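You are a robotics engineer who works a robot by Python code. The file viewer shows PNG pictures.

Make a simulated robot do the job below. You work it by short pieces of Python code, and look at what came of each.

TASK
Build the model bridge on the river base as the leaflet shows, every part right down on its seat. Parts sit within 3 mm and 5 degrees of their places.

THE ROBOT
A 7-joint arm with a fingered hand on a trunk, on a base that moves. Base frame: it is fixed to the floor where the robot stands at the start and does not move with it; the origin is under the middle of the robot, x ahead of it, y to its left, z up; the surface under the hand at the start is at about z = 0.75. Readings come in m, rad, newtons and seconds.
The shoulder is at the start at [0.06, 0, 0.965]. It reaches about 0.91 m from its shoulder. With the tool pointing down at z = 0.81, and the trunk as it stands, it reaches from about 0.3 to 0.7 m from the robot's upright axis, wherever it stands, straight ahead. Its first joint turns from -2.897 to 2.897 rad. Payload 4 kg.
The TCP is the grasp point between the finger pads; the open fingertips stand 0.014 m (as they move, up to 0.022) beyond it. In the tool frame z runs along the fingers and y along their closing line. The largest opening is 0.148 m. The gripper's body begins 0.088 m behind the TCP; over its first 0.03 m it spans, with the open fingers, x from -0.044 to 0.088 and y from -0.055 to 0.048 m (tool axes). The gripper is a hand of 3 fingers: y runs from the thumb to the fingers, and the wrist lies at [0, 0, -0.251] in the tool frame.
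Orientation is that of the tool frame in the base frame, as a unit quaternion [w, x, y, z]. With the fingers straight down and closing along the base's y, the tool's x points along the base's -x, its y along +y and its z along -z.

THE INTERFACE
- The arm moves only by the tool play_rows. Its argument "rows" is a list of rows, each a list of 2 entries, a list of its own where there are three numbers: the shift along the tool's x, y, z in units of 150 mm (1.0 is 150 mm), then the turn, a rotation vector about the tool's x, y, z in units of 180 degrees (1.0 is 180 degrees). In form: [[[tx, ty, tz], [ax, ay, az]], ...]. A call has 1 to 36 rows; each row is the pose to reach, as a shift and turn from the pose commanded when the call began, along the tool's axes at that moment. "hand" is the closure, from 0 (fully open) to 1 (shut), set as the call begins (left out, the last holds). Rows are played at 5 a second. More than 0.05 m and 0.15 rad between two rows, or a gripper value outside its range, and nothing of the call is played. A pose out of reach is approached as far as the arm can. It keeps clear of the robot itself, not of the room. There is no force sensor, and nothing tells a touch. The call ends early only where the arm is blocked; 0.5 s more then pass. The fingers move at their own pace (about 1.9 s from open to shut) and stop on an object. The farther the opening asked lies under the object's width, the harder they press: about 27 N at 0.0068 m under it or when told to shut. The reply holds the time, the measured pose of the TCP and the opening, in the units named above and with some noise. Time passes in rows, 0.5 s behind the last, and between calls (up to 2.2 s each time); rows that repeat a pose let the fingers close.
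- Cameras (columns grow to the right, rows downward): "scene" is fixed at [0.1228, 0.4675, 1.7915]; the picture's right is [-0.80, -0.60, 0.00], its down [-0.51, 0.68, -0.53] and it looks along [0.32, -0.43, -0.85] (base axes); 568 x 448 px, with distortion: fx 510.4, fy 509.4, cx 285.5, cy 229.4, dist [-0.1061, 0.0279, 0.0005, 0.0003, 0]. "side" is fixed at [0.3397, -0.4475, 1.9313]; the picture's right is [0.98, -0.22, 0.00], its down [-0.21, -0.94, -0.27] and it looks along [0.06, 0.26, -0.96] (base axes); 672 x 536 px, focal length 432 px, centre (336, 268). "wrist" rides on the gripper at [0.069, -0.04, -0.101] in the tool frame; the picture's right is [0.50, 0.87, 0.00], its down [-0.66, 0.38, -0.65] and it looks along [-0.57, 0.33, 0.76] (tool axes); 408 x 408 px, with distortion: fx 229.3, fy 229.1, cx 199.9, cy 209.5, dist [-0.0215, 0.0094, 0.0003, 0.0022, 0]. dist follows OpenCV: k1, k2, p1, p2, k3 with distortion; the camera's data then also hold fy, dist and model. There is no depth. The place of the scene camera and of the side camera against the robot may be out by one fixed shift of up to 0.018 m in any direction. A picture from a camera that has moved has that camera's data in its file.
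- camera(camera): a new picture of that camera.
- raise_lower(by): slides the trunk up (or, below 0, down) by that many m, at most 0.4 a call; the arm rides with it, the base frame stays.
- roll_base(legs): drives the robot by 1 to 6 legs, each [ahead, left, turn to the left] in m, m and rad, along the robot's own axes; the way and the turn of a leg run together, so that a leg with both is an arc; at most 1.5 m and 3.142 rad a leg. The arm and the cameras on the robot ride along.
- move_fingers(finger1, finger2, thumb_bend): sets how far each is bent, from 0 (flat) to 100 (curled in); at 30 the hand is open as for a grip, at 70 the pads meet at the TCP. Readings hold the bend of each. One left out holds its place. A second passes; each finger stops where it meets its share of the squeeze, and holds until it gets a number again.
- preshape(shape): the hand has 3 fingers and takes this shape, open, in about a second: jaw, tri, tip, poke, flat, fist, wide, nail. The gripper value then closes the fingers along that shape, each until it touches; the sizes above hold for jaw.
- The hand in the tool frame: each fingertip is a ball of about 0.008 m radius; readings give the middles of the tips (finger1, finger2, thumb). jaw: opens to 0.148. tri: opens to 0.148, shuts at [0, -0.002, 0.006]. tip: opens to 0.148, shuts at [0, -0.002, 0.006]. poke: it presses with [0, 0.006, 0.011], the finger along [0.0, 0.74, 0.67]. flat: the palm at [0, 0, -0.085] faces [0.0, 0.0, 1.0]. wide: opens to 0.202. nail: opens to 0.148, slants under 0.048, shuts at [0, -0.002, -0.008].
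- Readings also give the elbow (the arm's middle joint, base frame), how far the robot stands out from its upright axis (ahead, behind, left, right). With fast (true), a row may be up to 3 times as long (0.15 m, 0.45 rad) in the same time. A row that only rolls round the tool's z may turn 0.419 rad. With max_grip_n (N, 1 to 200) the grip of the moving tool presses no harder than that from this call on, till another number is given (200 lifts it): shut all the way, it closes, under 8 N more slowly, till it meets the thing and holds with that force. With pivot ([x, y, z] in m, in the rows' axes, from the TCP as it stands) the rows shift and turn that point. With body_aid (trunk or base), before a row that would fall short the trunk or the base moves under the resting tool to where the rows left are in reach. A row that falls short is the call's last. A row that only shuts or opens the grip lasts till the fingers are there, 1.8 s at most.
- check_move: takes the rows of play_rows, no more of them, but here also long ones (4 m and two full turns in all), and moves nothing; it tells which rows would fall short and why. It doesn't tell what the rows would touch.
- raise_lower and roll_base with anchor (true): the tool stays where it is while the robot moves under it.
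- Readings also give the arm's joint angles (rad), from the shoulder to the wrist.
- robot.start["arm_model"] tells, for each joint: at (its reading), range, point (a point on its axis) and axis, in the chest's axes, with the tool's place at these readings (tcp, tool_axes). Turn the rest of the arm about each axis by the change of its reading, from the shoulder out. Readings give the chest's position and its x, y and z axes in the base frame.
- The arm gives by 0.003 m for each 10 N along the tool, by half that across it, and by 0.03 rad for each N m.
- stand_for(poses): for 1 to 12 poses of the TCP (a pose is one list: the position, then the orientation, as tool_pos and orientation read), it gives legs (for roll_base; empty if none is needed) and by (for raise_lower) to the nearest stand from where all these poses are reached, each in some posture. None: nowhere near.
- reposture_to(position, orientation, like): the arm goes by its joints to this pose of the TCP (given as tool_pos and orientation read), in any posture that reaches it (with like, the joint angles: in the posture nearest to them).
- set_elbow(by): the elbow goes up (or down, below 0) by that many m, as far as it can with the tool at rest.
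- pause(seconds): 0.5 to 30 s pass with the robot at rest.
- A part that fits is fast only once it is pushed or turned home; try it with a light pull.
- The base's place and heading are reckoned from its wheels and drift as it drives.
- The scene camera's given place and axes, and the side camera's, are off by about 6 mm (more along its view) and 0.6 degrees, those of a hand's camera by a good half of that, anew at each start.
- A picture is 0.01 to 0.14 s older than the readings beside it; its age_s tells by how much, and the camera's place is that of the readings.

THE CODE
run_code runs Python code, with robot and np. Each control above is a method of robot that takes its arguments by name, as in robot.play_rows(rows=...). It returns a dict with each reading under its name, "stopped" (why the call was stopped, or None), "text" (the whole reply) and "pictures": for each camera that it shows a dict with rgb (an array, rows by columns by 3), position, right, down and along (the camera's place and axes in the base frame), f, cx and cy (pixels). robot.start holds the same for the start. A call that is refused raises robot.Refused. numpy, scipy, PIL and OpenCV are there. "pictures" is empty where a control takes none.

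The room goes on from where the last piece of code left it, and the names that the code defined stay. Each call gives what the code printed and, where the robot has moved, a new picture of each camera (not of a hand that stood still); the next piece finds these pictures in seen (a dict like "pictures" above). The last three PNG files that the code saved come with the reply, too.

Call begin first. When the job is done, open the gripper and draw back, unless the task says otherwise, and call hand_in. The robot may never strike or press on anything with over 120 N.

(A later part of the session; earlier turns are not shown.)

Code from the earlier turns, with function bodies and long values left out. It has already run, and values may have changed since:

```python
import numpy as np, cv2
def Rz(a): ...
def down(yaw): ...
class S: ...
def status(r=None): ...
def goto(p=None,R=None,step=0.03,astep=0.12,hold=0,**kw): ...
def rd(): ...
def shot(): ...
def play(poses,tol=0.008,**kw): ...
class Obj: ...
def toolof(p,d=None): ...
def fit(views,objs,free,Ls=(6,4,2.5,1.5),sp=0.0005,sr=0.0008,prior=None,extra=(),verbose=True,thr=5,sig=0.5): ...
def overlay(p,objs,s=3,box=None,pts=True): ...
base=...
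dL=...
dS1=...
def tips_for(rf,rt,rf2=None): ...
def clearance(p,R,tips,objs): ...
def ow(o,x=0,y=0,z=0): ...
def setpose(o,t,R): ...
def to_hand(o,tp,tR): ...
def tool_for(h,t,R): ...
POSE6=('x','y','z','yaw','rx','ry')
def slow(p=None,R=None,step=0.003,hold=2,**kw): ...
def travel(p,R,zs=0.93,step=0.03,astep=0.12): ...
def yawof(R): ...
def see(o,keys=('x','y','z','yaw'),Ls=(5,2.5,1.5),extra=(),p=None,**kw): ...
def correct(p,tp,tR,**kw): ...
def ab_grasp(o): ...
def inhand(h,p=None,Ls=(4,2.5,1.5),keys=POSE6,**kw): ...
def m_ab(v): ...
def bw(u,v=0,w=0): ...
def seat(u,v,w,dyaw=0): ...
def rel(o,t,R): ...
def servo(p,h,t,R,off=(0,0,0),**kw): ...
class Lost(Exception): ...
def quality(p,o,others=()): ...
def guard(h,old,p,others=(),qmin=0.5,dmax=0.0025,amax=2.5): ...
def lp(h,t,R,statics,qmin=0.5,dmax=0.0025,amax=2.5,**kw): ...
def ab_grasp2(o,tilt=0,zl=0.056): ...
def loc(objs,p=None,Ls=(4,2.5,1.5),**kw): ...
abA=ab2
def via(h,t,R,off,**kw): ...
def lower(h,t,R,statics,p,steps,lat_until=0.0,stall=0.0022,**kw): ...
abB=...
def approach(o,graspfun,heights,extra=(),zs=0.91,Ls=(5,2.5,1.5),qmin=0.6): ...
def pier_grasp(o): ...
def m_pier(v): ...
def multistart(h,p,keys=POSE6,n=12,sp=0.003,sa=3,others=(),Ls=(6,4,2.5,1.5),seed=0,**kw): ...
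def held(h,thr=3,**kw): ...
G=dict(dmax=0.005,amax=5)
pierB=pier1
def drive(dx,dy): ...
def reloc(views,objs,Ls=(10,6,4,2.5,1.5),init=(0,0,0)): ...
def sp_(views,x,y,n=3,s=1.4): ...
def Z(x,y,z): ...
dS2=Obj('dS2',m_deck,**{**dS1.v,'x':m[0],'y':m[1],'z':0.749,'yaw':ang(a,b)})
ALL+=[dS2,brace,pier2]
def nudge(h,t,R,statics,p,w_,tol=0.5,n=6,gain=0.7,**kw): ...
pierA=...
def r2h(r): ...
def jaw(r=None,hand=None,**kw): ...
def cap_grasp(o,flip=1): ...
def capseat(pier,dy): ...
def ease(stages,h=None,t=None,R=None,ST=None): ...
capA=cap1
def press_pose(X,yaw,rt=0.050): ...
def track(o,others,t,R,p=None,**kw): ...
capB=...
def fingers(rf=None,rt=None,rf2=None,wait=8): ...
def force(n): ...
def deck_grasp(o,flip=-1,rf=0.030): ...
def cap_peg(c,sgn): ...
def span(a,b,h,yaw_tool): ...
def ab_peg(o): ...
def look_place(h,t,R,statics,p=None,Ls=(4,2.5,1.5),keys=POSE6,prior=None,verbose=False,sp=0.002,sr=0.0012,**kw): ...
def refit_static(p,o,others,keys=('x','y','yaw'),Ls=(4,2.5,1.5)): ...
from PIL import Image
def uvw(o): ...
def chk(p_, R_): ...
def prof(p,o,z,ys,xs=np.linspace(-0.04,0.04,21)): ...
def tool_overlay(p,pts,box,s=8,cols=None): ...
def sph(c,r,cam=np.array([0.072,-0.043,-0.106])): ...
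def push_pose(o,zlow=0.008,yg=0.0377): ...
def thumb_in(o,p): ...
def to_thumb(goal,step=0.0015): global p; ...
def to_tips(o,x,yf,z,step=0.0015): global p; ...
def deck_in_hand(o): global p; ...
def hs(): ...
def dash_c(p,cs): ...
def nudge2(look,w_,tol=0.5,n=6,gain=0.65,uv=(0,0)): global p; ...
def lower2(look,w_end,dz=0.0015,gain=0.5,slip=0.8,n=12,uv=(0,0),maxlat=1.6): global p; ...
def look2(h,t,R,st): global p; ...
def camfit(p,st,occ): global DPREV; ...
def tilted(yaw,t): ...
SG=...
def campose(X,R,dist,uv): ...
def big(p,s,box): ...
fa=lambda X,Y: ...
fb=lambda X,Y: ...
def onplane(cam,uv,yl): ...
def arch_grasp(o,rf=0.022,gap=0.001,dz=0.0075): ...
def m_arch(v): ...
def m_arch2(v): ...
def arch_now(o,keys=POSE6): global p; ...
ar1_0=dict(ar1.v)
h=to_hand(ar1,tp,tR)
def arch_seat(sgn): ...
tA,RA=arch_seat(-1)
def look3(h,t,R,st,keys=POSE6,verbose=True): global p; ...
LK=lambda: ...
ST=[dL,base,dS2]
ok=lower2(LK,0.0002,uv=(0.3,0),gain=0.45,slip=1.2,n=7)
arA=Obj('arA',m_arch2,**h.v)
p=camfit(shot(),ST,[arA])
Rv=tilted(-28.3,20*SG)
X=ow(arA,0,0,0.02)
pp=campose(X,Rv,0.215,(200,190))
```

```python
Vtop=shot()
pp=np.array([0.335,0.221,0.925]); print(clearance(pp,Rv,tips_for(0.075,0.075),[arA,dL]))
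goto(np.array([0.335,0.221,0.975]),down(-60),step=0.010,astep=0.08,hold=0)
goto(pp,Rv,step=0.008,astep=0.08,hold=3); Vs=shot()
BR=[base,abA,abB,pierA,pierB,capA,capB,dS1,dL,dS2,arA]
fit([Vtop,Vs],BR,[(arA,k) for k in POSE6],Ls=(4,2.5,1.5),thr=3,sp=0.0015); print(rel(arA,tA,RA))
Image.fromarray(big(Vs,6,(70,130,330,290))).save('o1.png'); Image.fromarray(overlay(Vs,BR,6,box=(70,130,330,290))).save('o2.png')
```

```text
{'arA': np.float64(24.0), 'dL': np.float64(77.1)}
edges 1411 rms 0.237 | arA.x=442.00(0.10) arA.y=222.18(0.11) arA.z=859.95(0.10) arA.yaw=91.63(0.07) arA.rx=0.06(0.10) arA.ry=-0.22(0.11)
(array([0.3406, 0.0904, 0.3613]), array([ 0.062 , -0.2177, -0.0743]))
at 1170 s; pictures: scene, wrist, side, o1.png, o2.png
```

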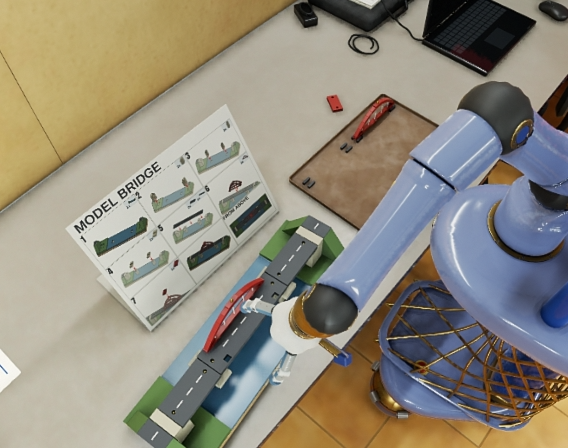

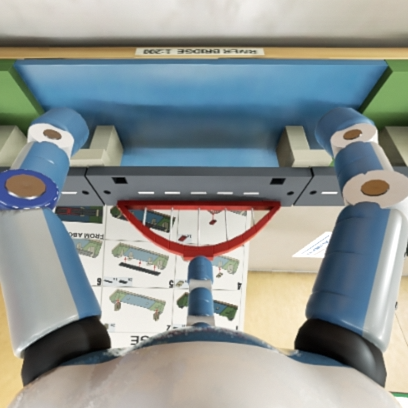

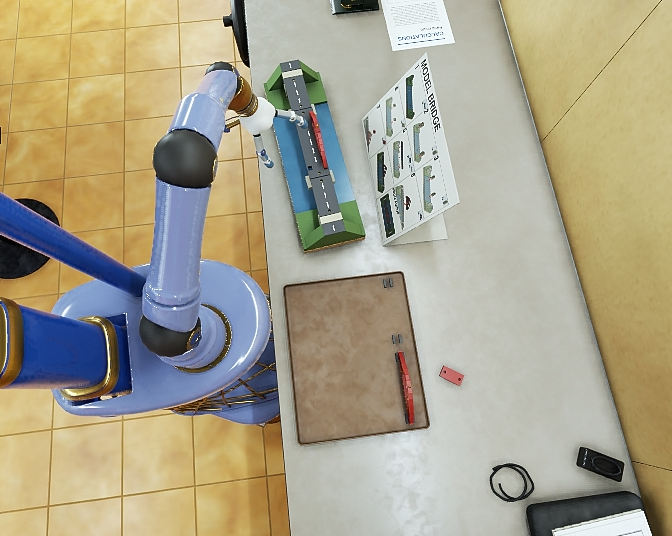

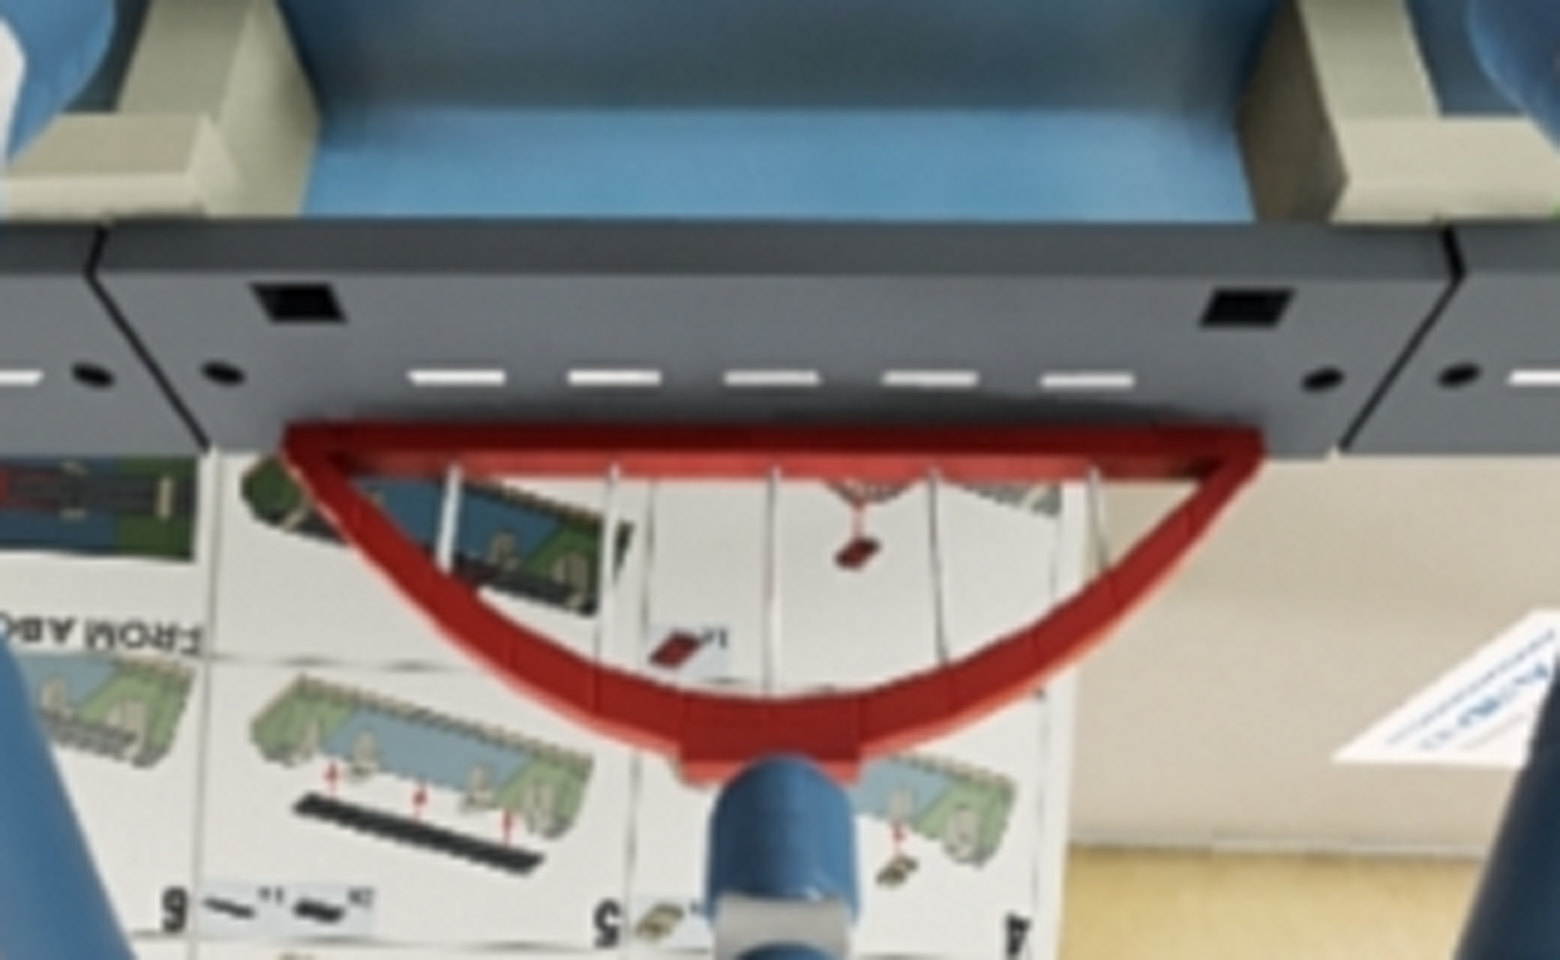

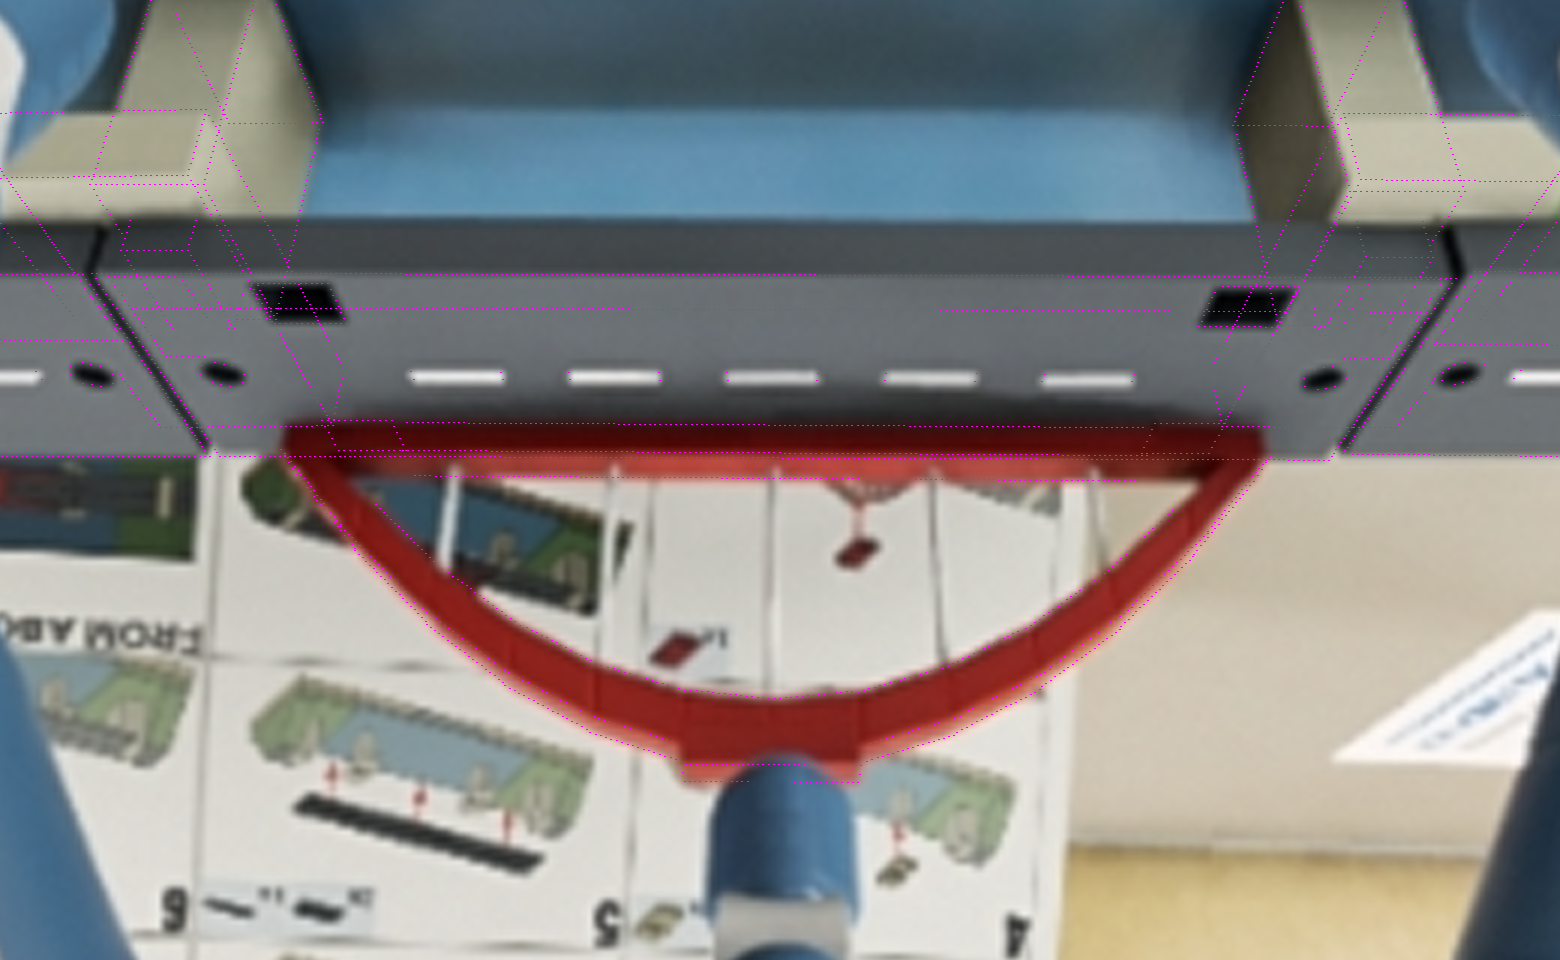

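```python
goto(np.array([0.335,0.20,0.975]),down(-35),step=0.010,astep=0.08,hold=0)
goto(np.array([0.42,-0.2,0.975]),down(-35),step=0.02,hold=0)
ar2=Obj('ar2',m_arch2,**ar1_0); ar2.v.update(x=0.525,y=-0.476,ex=0.0918,L=0.0918,fx=0.07785,fl=0.0112,ft=0.0095,fh=0.0077,feet=0)
Rv=tilted(-35,20*SG); pp=campose(ow(ar2,0,0,0.027),Rv,0.225,(200,185)); print(pp,clearance(pp,Rv,tips_for(0.075,0.075),[ar2]))
goto(np.r_[pp[:2],0.92],Rv,step=0.015,astep=0.08,hold=0); goto(pp,Rv,step=0.008,hold=3); Va2=shot()
fit([Va2],[ar2],[(ar2,k) for k in ('x','y','yaw')],Ls=(10,6,4,2.5,1.5),thr=3)
goto(np.r_[pp[:2],0.89],Rv,step=0.010,hold=0)
force(8); fingers(0.022,0.026)
gp_,gR=arch_grasp(ar2,gap=0.003)
goto(gp_+[0,0,0.06],gR,step=0.008,astep=0.1,hold=0)
goto(gp_+[0,0,0.035],gR,step=0.005,hold=3); Vd2=shot()
fit([Va2,Vd2],[ar2],[(ar2,k) for k in POSE6],Ls=(6,4,2.5,1.5),thr=3,sp=0.001)
p=Vd2; print(thumb_in(ar2,p).round(1).tolist(),quality(p,ar2))
Image.fromarray(np.hstack([overlay(q,[ar2],3,box=(60,0,340,300)) for q in (Va2,Vd2)])).save('o1.png')
```

```text
[ 0.4562 -0.4689  0.8487] {'ar2': np.float64(22.1)}
edges 250 rms 0.175 | ar2.x=524.28(0.58) ar2.y=-475.41(0.55) ar2.yaw=84.64(0.16)
fingers r mm [24.  23.1 26.8] z [6.4 5.9 6.2] bend [62.0, 62.0, 60.0] waited 5
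edges 500 rms 0.237 | ar2.x=524.14(0.73) ar2.y=-475.66(0.73) ar2.z=763.38(0.75) ar2.yaw=84.69(0.09) ar2.rx=0.18(0.10) ar2.ry=0.03(0.11)
[[19.7, -16.0, 92.7], [-20.7, -15.1, 93.3], [-1.8, 23.3, 93.1]] 0.7569721115537849
at 1194 s; pictures: scene, wrist, side, o1.png
```

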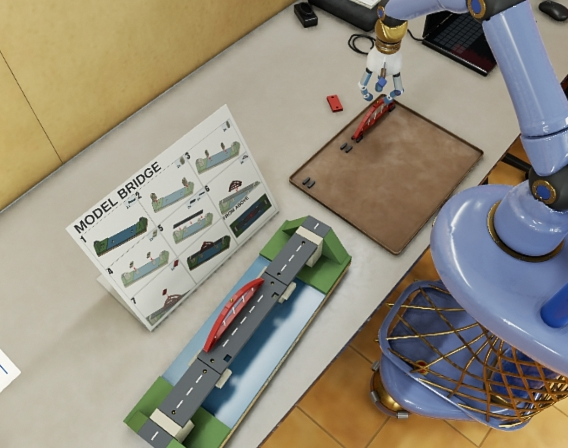

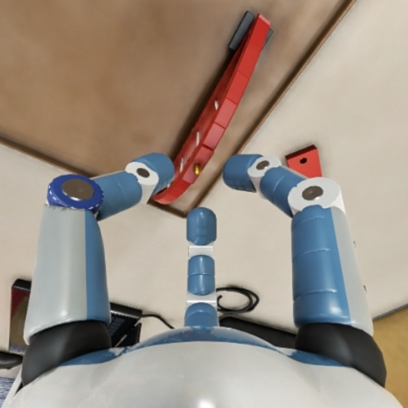

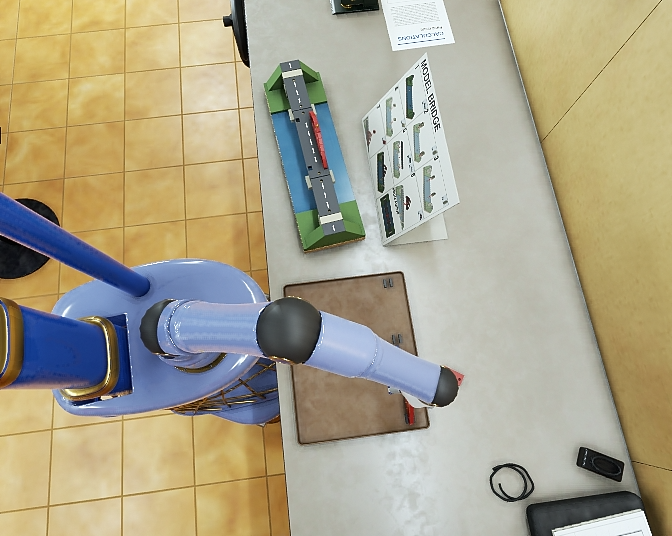

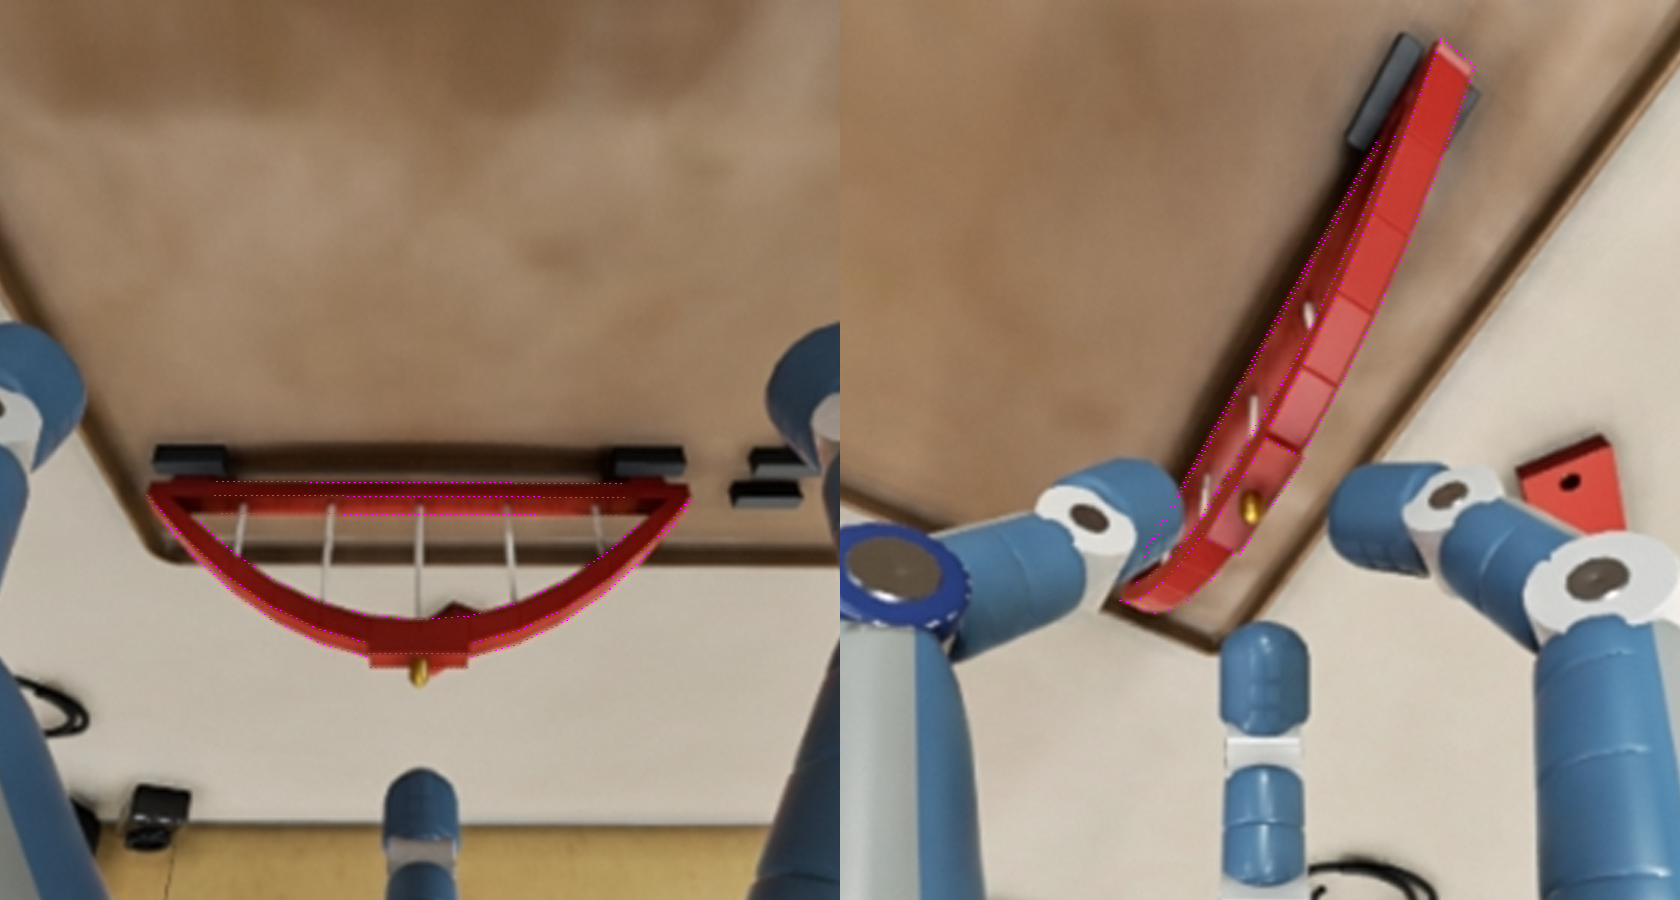

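```python
to_tips(ar2,0,-15.5,78,0.003)
to_tips(ar2,0,-15,66,0.002)
to_tips(ar2,0,-14.3,58,0.0015)
to_tips(ar2,0,-12.4,57.8,0.001)
c=thumb_in(ar2,p)
assert abs(c[:,2].mean()-57.8)<1.3 and abs(c[:2,1].mean()+12.6)<1.6
force(7); fingers(None,0.016)
fingers(None,0.002); robot.pause(seconds=0.5); rd()
arch_now(ar2)
fingers(None,-0.004); robot.pause(seconds=1.0); rd()
arch_now(ar2); print((np.array(S.last['fingertips'])*1000).round(1))
tp,tR=toolof(p,p['d']); h=to_hand(ar2,tp,tR)
slow(S.p+[0,0,0.004],step=0.001); robot.pause(seconds=0.5); rd()
p=inhand(h,thr=3,Ls=(6,4,2.5,1.5),verbose=False); hs()
Image.fromarray(overlay(p,[h],4,box=(80,0,330,290))).save('o1.png')
```

```text
[[20.2, -14.8, 76.9], [-20.2, -14.0, 77.5], [-1.4, 24.4, 77.3]] [ 1.8 -0.3  1. ]
t 1195.5 pos [ 0.5257 -0.4749  0.8481] err mm [-3.   0.5  0.3] rot err deg [-0.08  0.08 -0.15] w 0.0281 bend [62.0, 62.0, 60.0] stopped None
[[20.5, -15.5, 66.5], [-19.8, -14.6, 67.1], [-1.0, 23.8, 66.9]] [0.7 1.3 1. ]
t 1197.1 pos [ 0.5275 -0.4747  0.8356] err mm [-1.8  0.7 -1. ] rot err deg [-0.08  0.08 -0.15] w 0.0281 bend [62.0, 62.0, 60.0] stopped None
[[18.9, -15.9, 57.5], [-21.5, -15.0, 58.1], [-2.6, 23.4, 57.9]] [ 1.5 -0.3 -0.9]
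t 1198.9 pos [ 0.5269 -0.4766  0.8273] err mm [-1.6 -0.9 -0.4] rot err deg [-0.15  0.17 -0.07] w 0.0281 bend [62.0, 62.0, 60.0] stopped None
[[19.5, -14.3, 56.9], [-20.9, -13.5, 57.6], [-2.1, 25.0, 57.4]] [ 2.7 -1.2 -1.5]
t 1200.2 pos [ 0.5235 -0.4755  0.8287] err mm [-2.1 -1.4  1. ] rot err deg [-0.15  0.17 -0.07] w 0.0281 bend [62.0, 62.0, 60.0] stopped None
fingers r mm [24.  23.1 16.2] z [6.4 5.9 6.2] bend [62.0, 62.0, 65.0] waited 2
fingers r mm [23.3 23.1 11.1] z [6.5 5.9 6.4] bend [62.0, 62.0, 70.0] waited 2
ar2 [ 523.8 -476.2  763.7] [84.64 -0.61  0.34] q 0.78 tips in arch [[21.0, -10.6, 57.9], [-19.4, -11.1, 58.6], [0.6, 11.7, 58.1]] [62.0, 62.0, 70.0]
fingers r mm [24.6 23.3  8.6] z [5.6 6.9 6. ] bend [61.0, 62.0, 70.0] waited 1
ar2 [ 523.3 -475.2  764.6] [84.54  2.09 -0.13] q 0.77 tips in arch [[19.5, -14.2, 57.8], [-19.9, -13.0, 56.7], [-0.3, 8.6, 57.5]] [61.0, 62.0, 70.0]
[[ 20.1  14.1   5.6]
 [-19.3  13.    6.9]
 [  0.3  -8.6   6. ]]
inhand [ -0.3  -0.2 -62.7] [-180.56    1.94    0.  ] q 0.8 [[20.4, 13.1, 4.7], [-19.3, 13.0, 6.9], [0.3, -8.6, 6.0]]
at 1211 s; pictures: scene, wrist, side, o1.png
```

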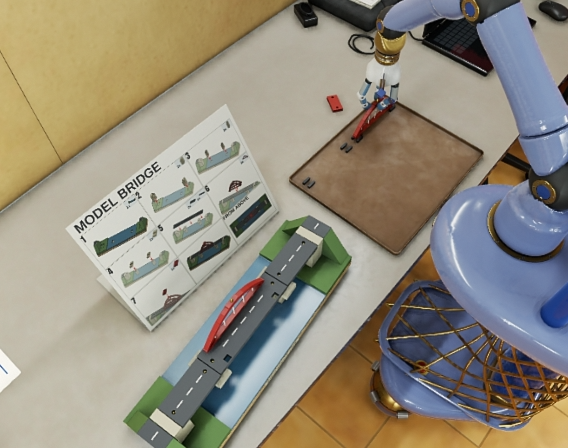

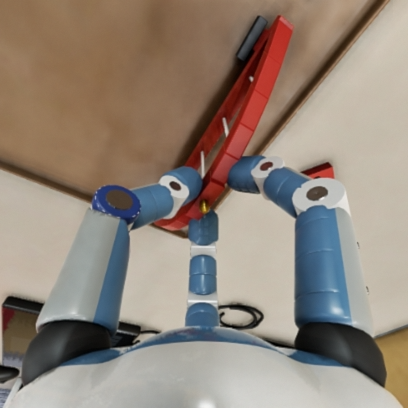

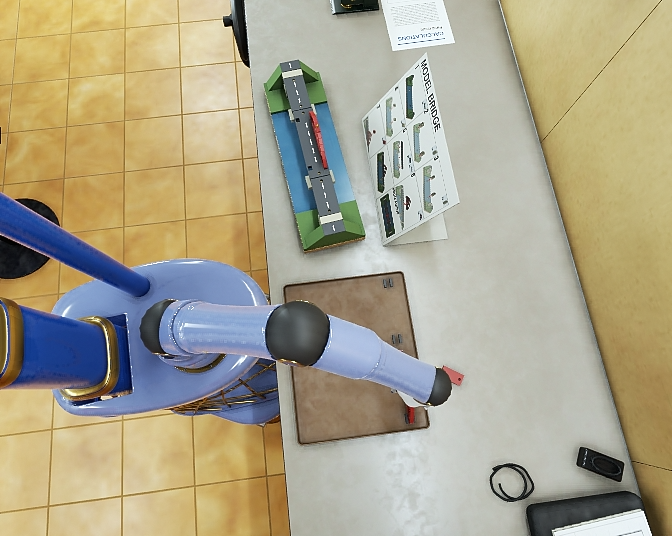

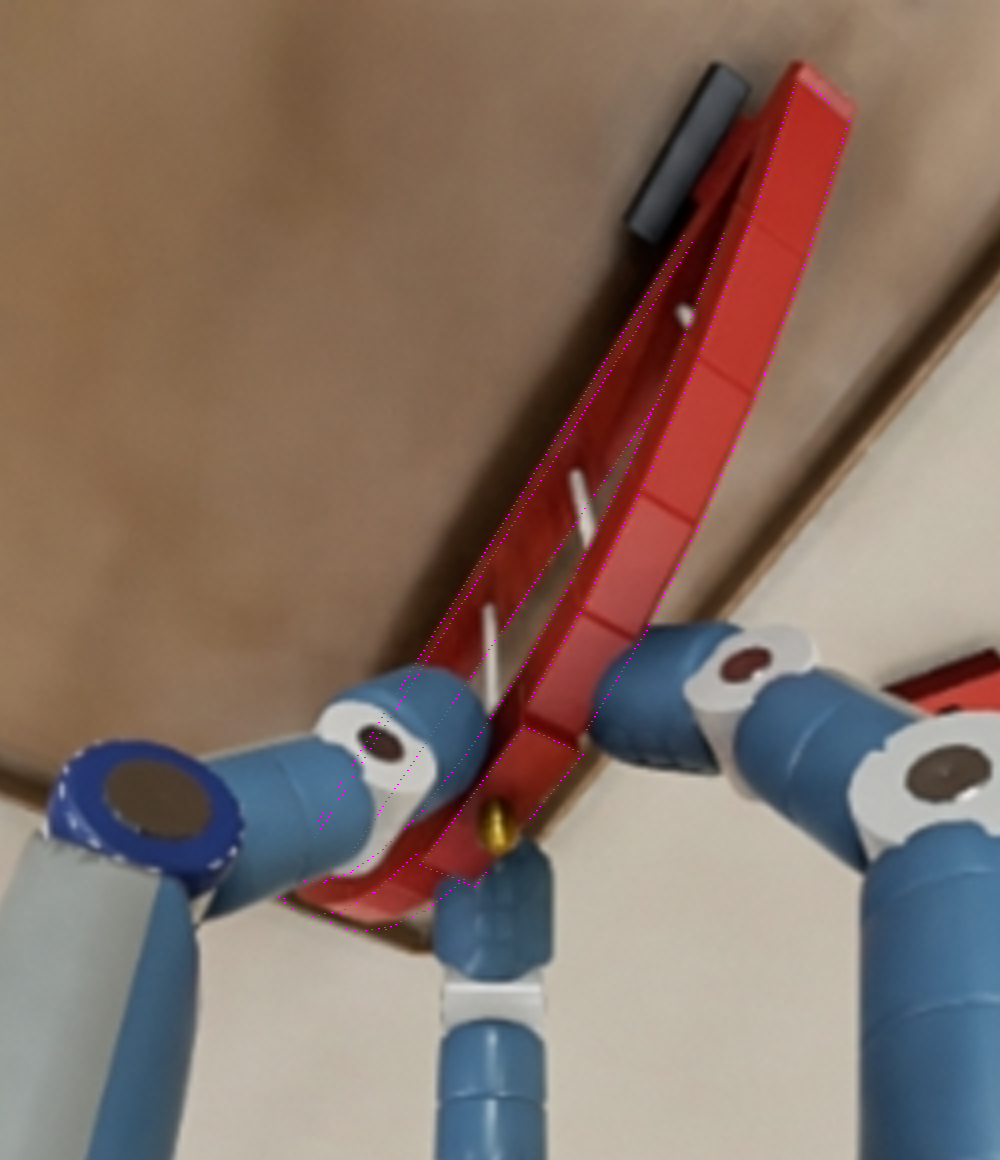

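```python
def refit_h(h,p):
    v0=dict(h.v); best=None
    for dry in (0,-1.5,1.5,-3,3):
        h.v.update(v0); 
        # turn about the crown
        c=ow(h,0,0,0.058); h.v['ry']+=dry; c2=ow(h,0,0,0.058)
        for k,d in zip('xyz',c-c2): h.v[k]+=d
        fit([p],[h],[(h,k) for k in POSE6],Ls=(4,2.5,1.5,1.2),thr=3,verbose=False); q=quality(p,h)
        if best is None or q>best[0]: best=(q,dict(h.v))
    h.v.update(best[1])
slow(S.p+[0,0,0.006],step=0.001); p=shot(); refit_h(h,p); hs()
slow(S.p+[0,0,0.010],step=0.0015); p=shot(); refit_h(h,p); hs()
goto(S.p+[-0.05,0.06,0.0],S.R,step=0.005,hold=2); h.v['feet']=1; p=shot(); refit_h(h,p); hs()
P0=S.p.copy()
play([(P0+d,S.R) for d in ([0.004,0,0.003],[-0.004,0,0],[0,0.004,0.003],[0,-0.004,0],[0,0,0.004],[0,0,0],[0,0,0])]); robot.pause(seconds=3.0); rd()
p=shot(); refit_h(h,p); hs()
Image.fromarray(overlay(p,[h],5,box=(130,0,330,250))).save('o1.png')
```

```text
inhand [ -2.2  -0.  -63.1] [-179.73    1.95   -1.63] q 0.88 [[20.4, 13.1, 4.7], [-19.3, 13.0, 6.9], [0.3, -8.6, 6.0]]
inhand [ -2.2   0.1 -63.6] [-179.65    1.95   -1.87] q 0.9 [[20.4, 13.1, 4.7], [-19.3, 13.0, 6.9], [0.3, -8.6, 6.0]]
inhand [ -2.2   0.3 -63.9] [-179.6     1.87   -1.98] q 0.91 [[20.4, 13.1, 4.7], [-19.3, 13.0, 6.9], [0.3, -8.6, 6.0]]
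inhand [ -2.2   0.3 -63.9] [-179.61    1.91   -1.96] q 0.88 [[20.4, 13.1, 4.7], [-19.3, 13.0, 6.9], [0.3, -8.6, 6.0]]
at 1223 s; pictures: scene, wrist, side, o1.png
```

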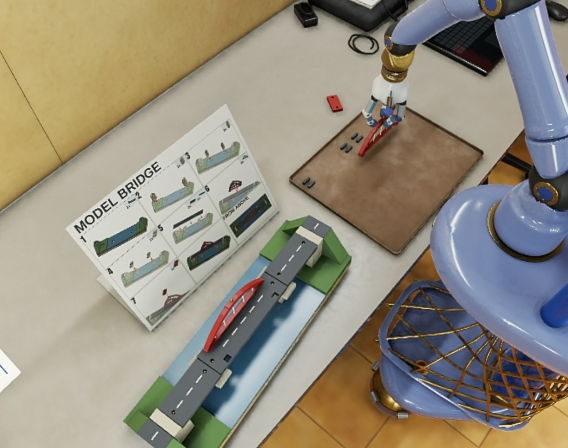

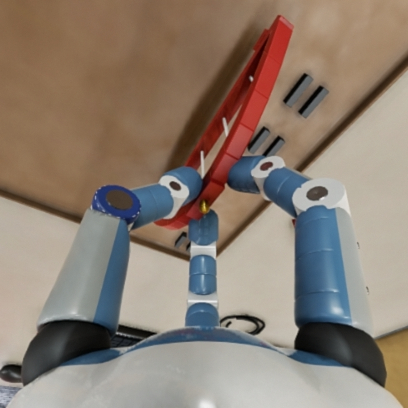

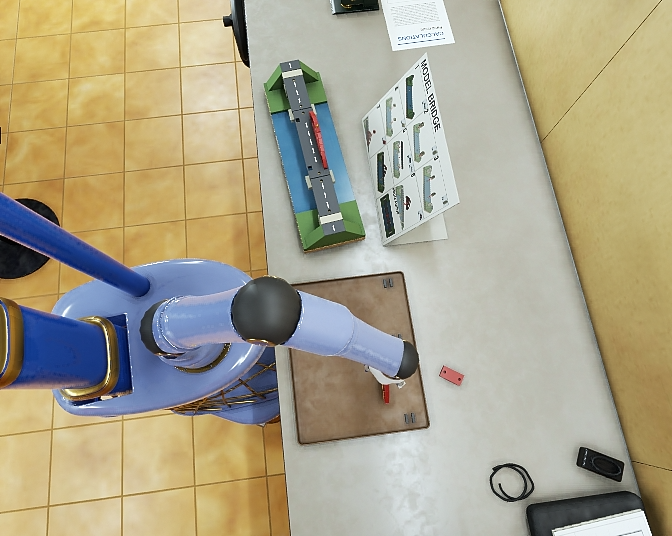

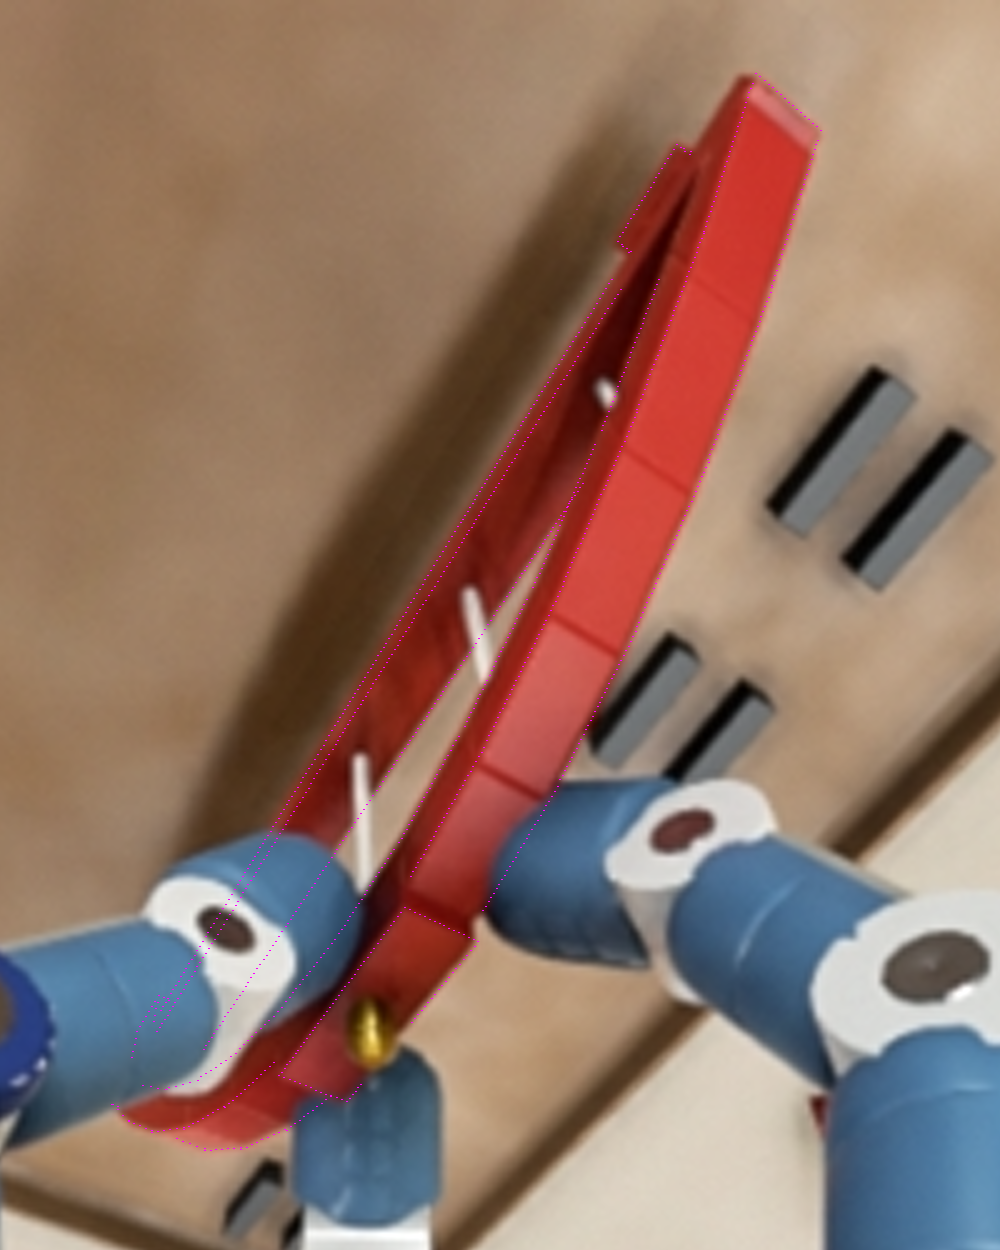

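```python
tB,RB=arch_seat(1)
tp,tR=tool_for(h,tB+[0,0,0.042],RB); print(tp,yawof(tR),tR.round(3))
for w_ in (0.03,0.015,0.0):
    a_,b_=tool_for(h,tB+[0,0,w_],RB); print(w_,clearance(a_,b_,np.array(S.last['fingertips']),[arA]),clearance(a_,b_,tips_for(0.033,0.024),[arA]))
assert abs(yawof(tR)+88)<5
goto(np.array([0.45,-0.38,0.90]),S.R,step=0.008,hold=0)
goto(np.array([0.395,-0.24,0.966]),tR,step=0.008,astep=0.02,hold=2)
p=held(h,**G); hs()
goto(tp+[-0.006,0,0],tR,step=0.012,astep=0.03,hold=2)
p=held(h,**G); hs()
via(h,tB,RB,(0,0,0.031),step=0.002)
ST=[dL,base,dS2,arA]; HREF=dict(h.v)
LK=lambda: look3(h,tB,RB,ST)
p=LK()
Image.fromarray(overlay(p,[h]+ST,3)).save('o1.png')
```

```text
[0.3977 0.2205 0.9654] -88.68235748383745 [[-0.023  0.999  0.034]
 [ 0.999  0.024 -0.033]
 [-0.034  0.033 -0.999]]
0.03 {'arA': np.float64(26.3)} {'arA': np.float64(25.8)}
0.015 {'arA': np.float64(19.6)} {'arA': np.float64(18.1)}
0.0 {'arA': np.float64(14.1)} {'arA': np.float64(11.7)}
edges 244 rms 0.206 | ar2H.x=-2.10(0.09) ar2H.y=0.15(0.11) ar2H.z=-63.84(0.33) ar2H.yaw=-179.69(0.09) ar2H.rx=2.07(0.09) ar2H.ry=-1.90(0.21)
  fit quality 0.81 shift 0.2 mm 0.2 deg
inhand [ -2.1   0.2 -63.8] [-179.69    2.07   -1.9 ] q 0.81 [[20.4, 13.1, 4.7], [-19.3, 13.0, 6.9], [0.3, -8.6, 6.0]]
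edges 248 rms 0.228 | ar2H.x=-2.27(0.15) ar2H.y=-0.03(0.11) ar2H.z=-63.41(0.32) ar2H.yaw=-179.74(0.11) ar2H.rx=2.14(0.10) ar2H.ry=-1.86(0.21)
  fit quality 0.81 shift 0.5 mm 0.1 deg
inhand [ -2.3  -0.  -63.4] [-179.74    2.14   -1.86] q 0.81 [[20.4, 13.1, 4.7], [-19.3, 13.0, 6.9], [0.3, -8.6, 6.0]]
seat [-0.93  1.66 30.83] rot [ 0.23  0.02 -0.14] feet [[-0.9, 1.9, 30.9], [-0.9, 1.5, 30.8]] | hand [ -2.6  -0.3 -63.1] [-179.75    2.14   -1.95] slip 0.47 q [0.58 0.91 0.97 0.88] 0.75
at 1241 s; pictures: scene, wrist, side, o1.png
```

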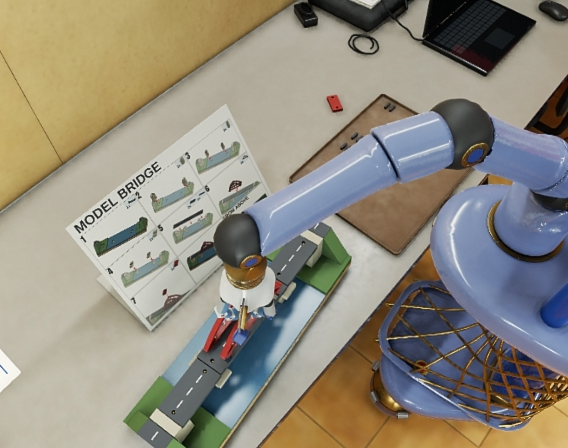

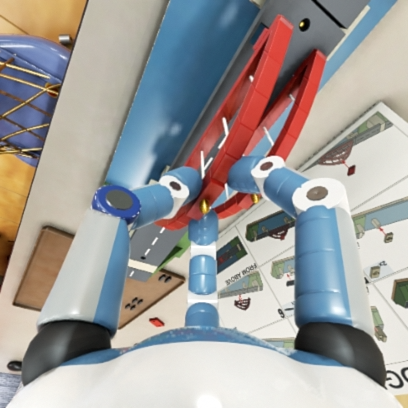

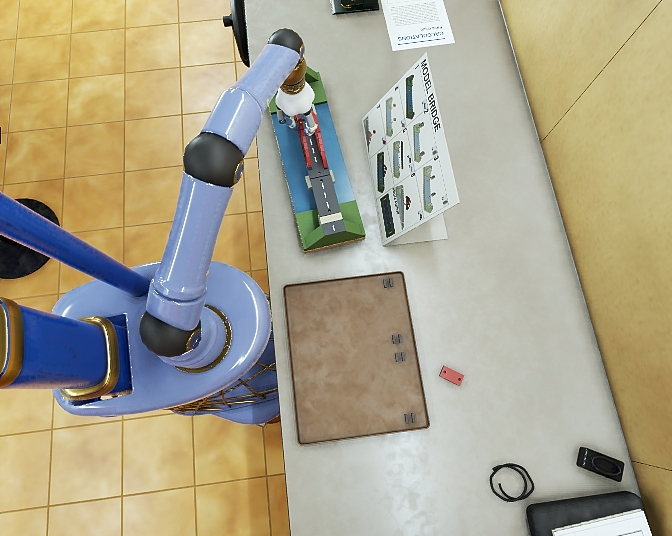

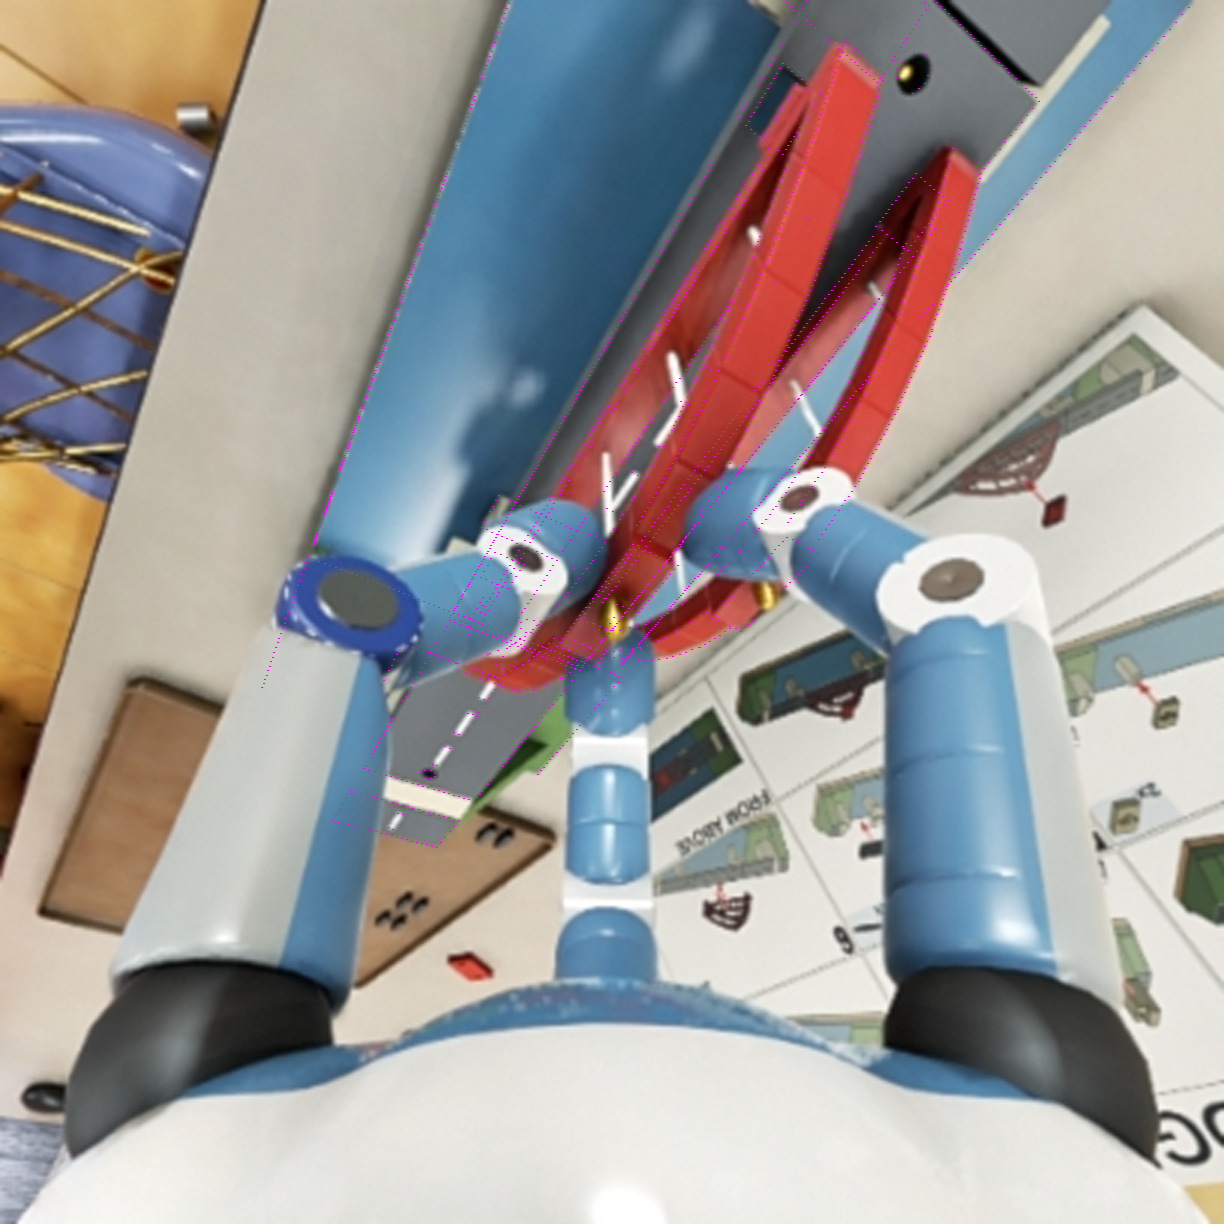

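```python
dL.v['bottom']=1
ST=[dL,base,dS2,arA,dS1,capB]
LK=lambda: look3(h,tB,RB,ST)
p=LK()
d=p['rel'][0]/1000
slow(S.p-Rz(base.v['yaw'])@np.r_[0.8*d[:2],d[2]-0.018],step=0.0015); p=LK()
HREF=dict(h.v)
print(nudge2(LK,0.0145,tol=0.4,gain=0.55))
Image.fromarray(overlay(p,[h]+ST,9,box=(220,0,360,100))).save('o1.png')
```

```text
seat [-0.91  2.18 31.69] rot [ 0.17 -0.06 -0.02] feet [[-0.9, 2.2, 31.6], [-0.9, 2.2, 31.8]] | hand [ -2.6  -0.3 -63. ] [-179.74    2.11   -1.94] slip 0.53 q [0.94 0.65 0.97 0.88 0.91 0.46] 0.74
seat [-0.78  0.46 17.41] rot [ 0.45  0.06 -0.2 ] feet [[-0.8, 0.8, 17.5], [-0.8, 0.3, 17.3]] | hand [ -2.1  -0.4 -63.2] [-179.93    2.38   -1.77] slip 0.65 q [0.8  0.69 0.97 0.91 0.91 0.52] 0.71
seat [ 0.19 -0.12 14.4 ] rot [ 0.41  0.13 -0.23] feet [[0.2, 0.3, 14.6], [0.2, -0.4, 14.2]] | hand [ -2.1  -0.4 -63.1] [-179.93    2.35   -1.73] slip 0.16 q [0.86 0.76 1.   0.89 0.86 0.5 ] 0.73
True
at 1245 s; pictures: scene, wrist, side, o1.png
```

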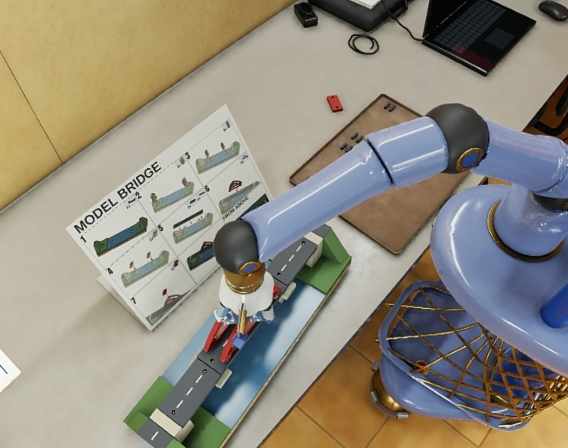

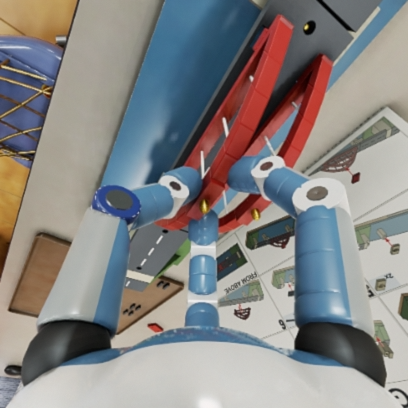

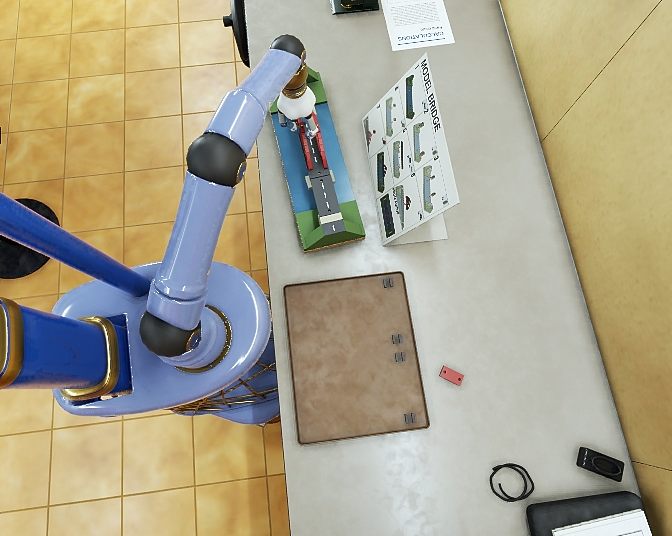

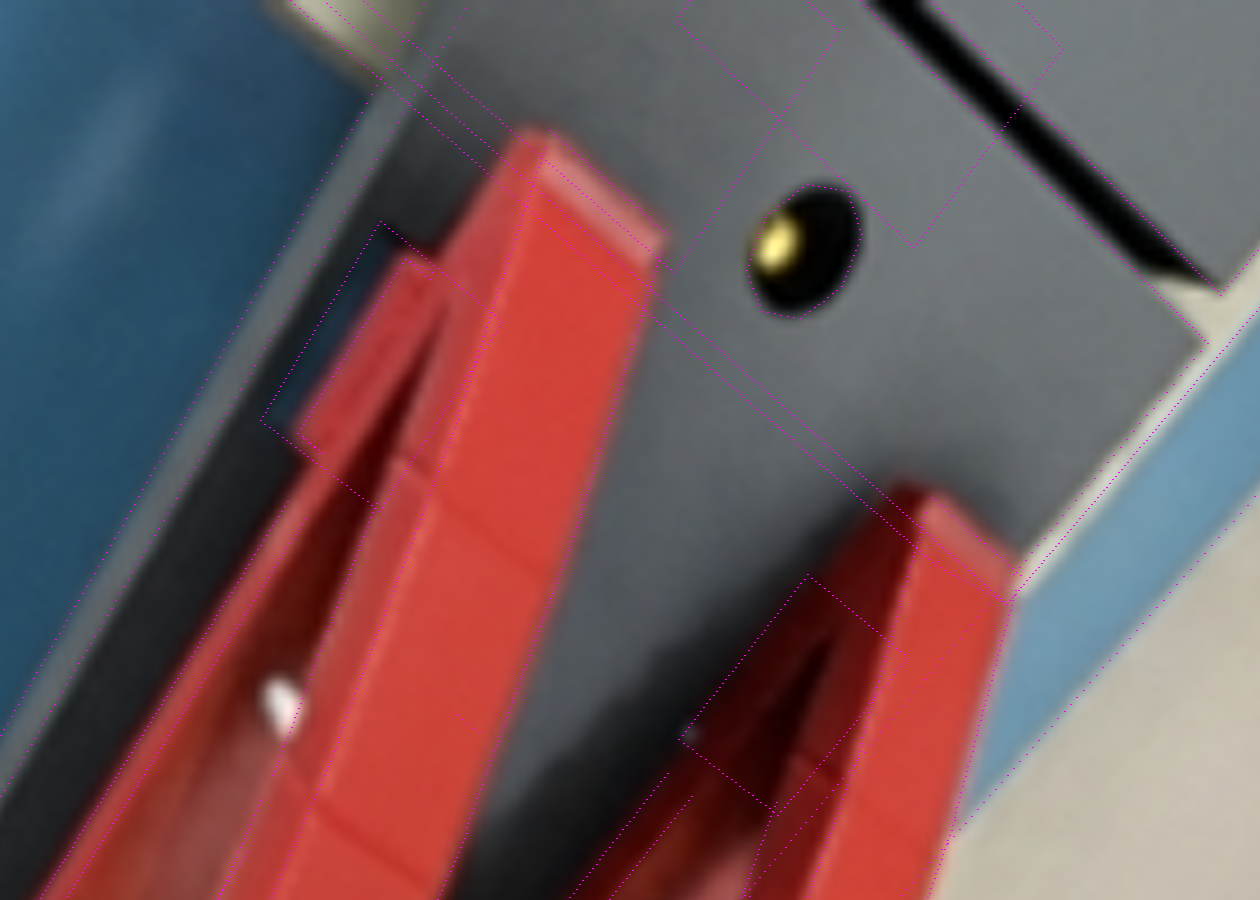

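```python
HREF=dict(h.v)
ok=lower2(LK,0.005,uv=(0.15,0.1),gain=0.4,slip=1.0,n=8); print(ok)
if ok: ok=lower2(LK,0.0003,uv=(0.15,0.1),gain=0.4,slip=1.2,n=6); print(ok)
status()
Image.fromarray(overlay(p,[h]+ST,4,box=(80,0,360,290))).save('o1.png')
```

```text
seat [-0.01  0.97 13.94] rot [ 0.16  0.37 -0.36] feet [[-0.1, 1.5, 14.4], [-0.1, 0.5, 13.4]] | hand [ -2.   -0.6 -62.3] [-180.1     2.12   -1.39] slip 1.18 q [0.78 0.65 1.   0.92 0.94 0.46] 0.74
SLIP
False
t 1245.6 pos [0.3994 0.2219 0.9364] err mm [-0.3  0.4 -0. ] rot err deg [-0.13  0.39 -0.11] w 0.0143 bend [61.0, 62.0, 70.0] stopped None
at 1246 s; pictures: scene, wrist, side, o1.png
```

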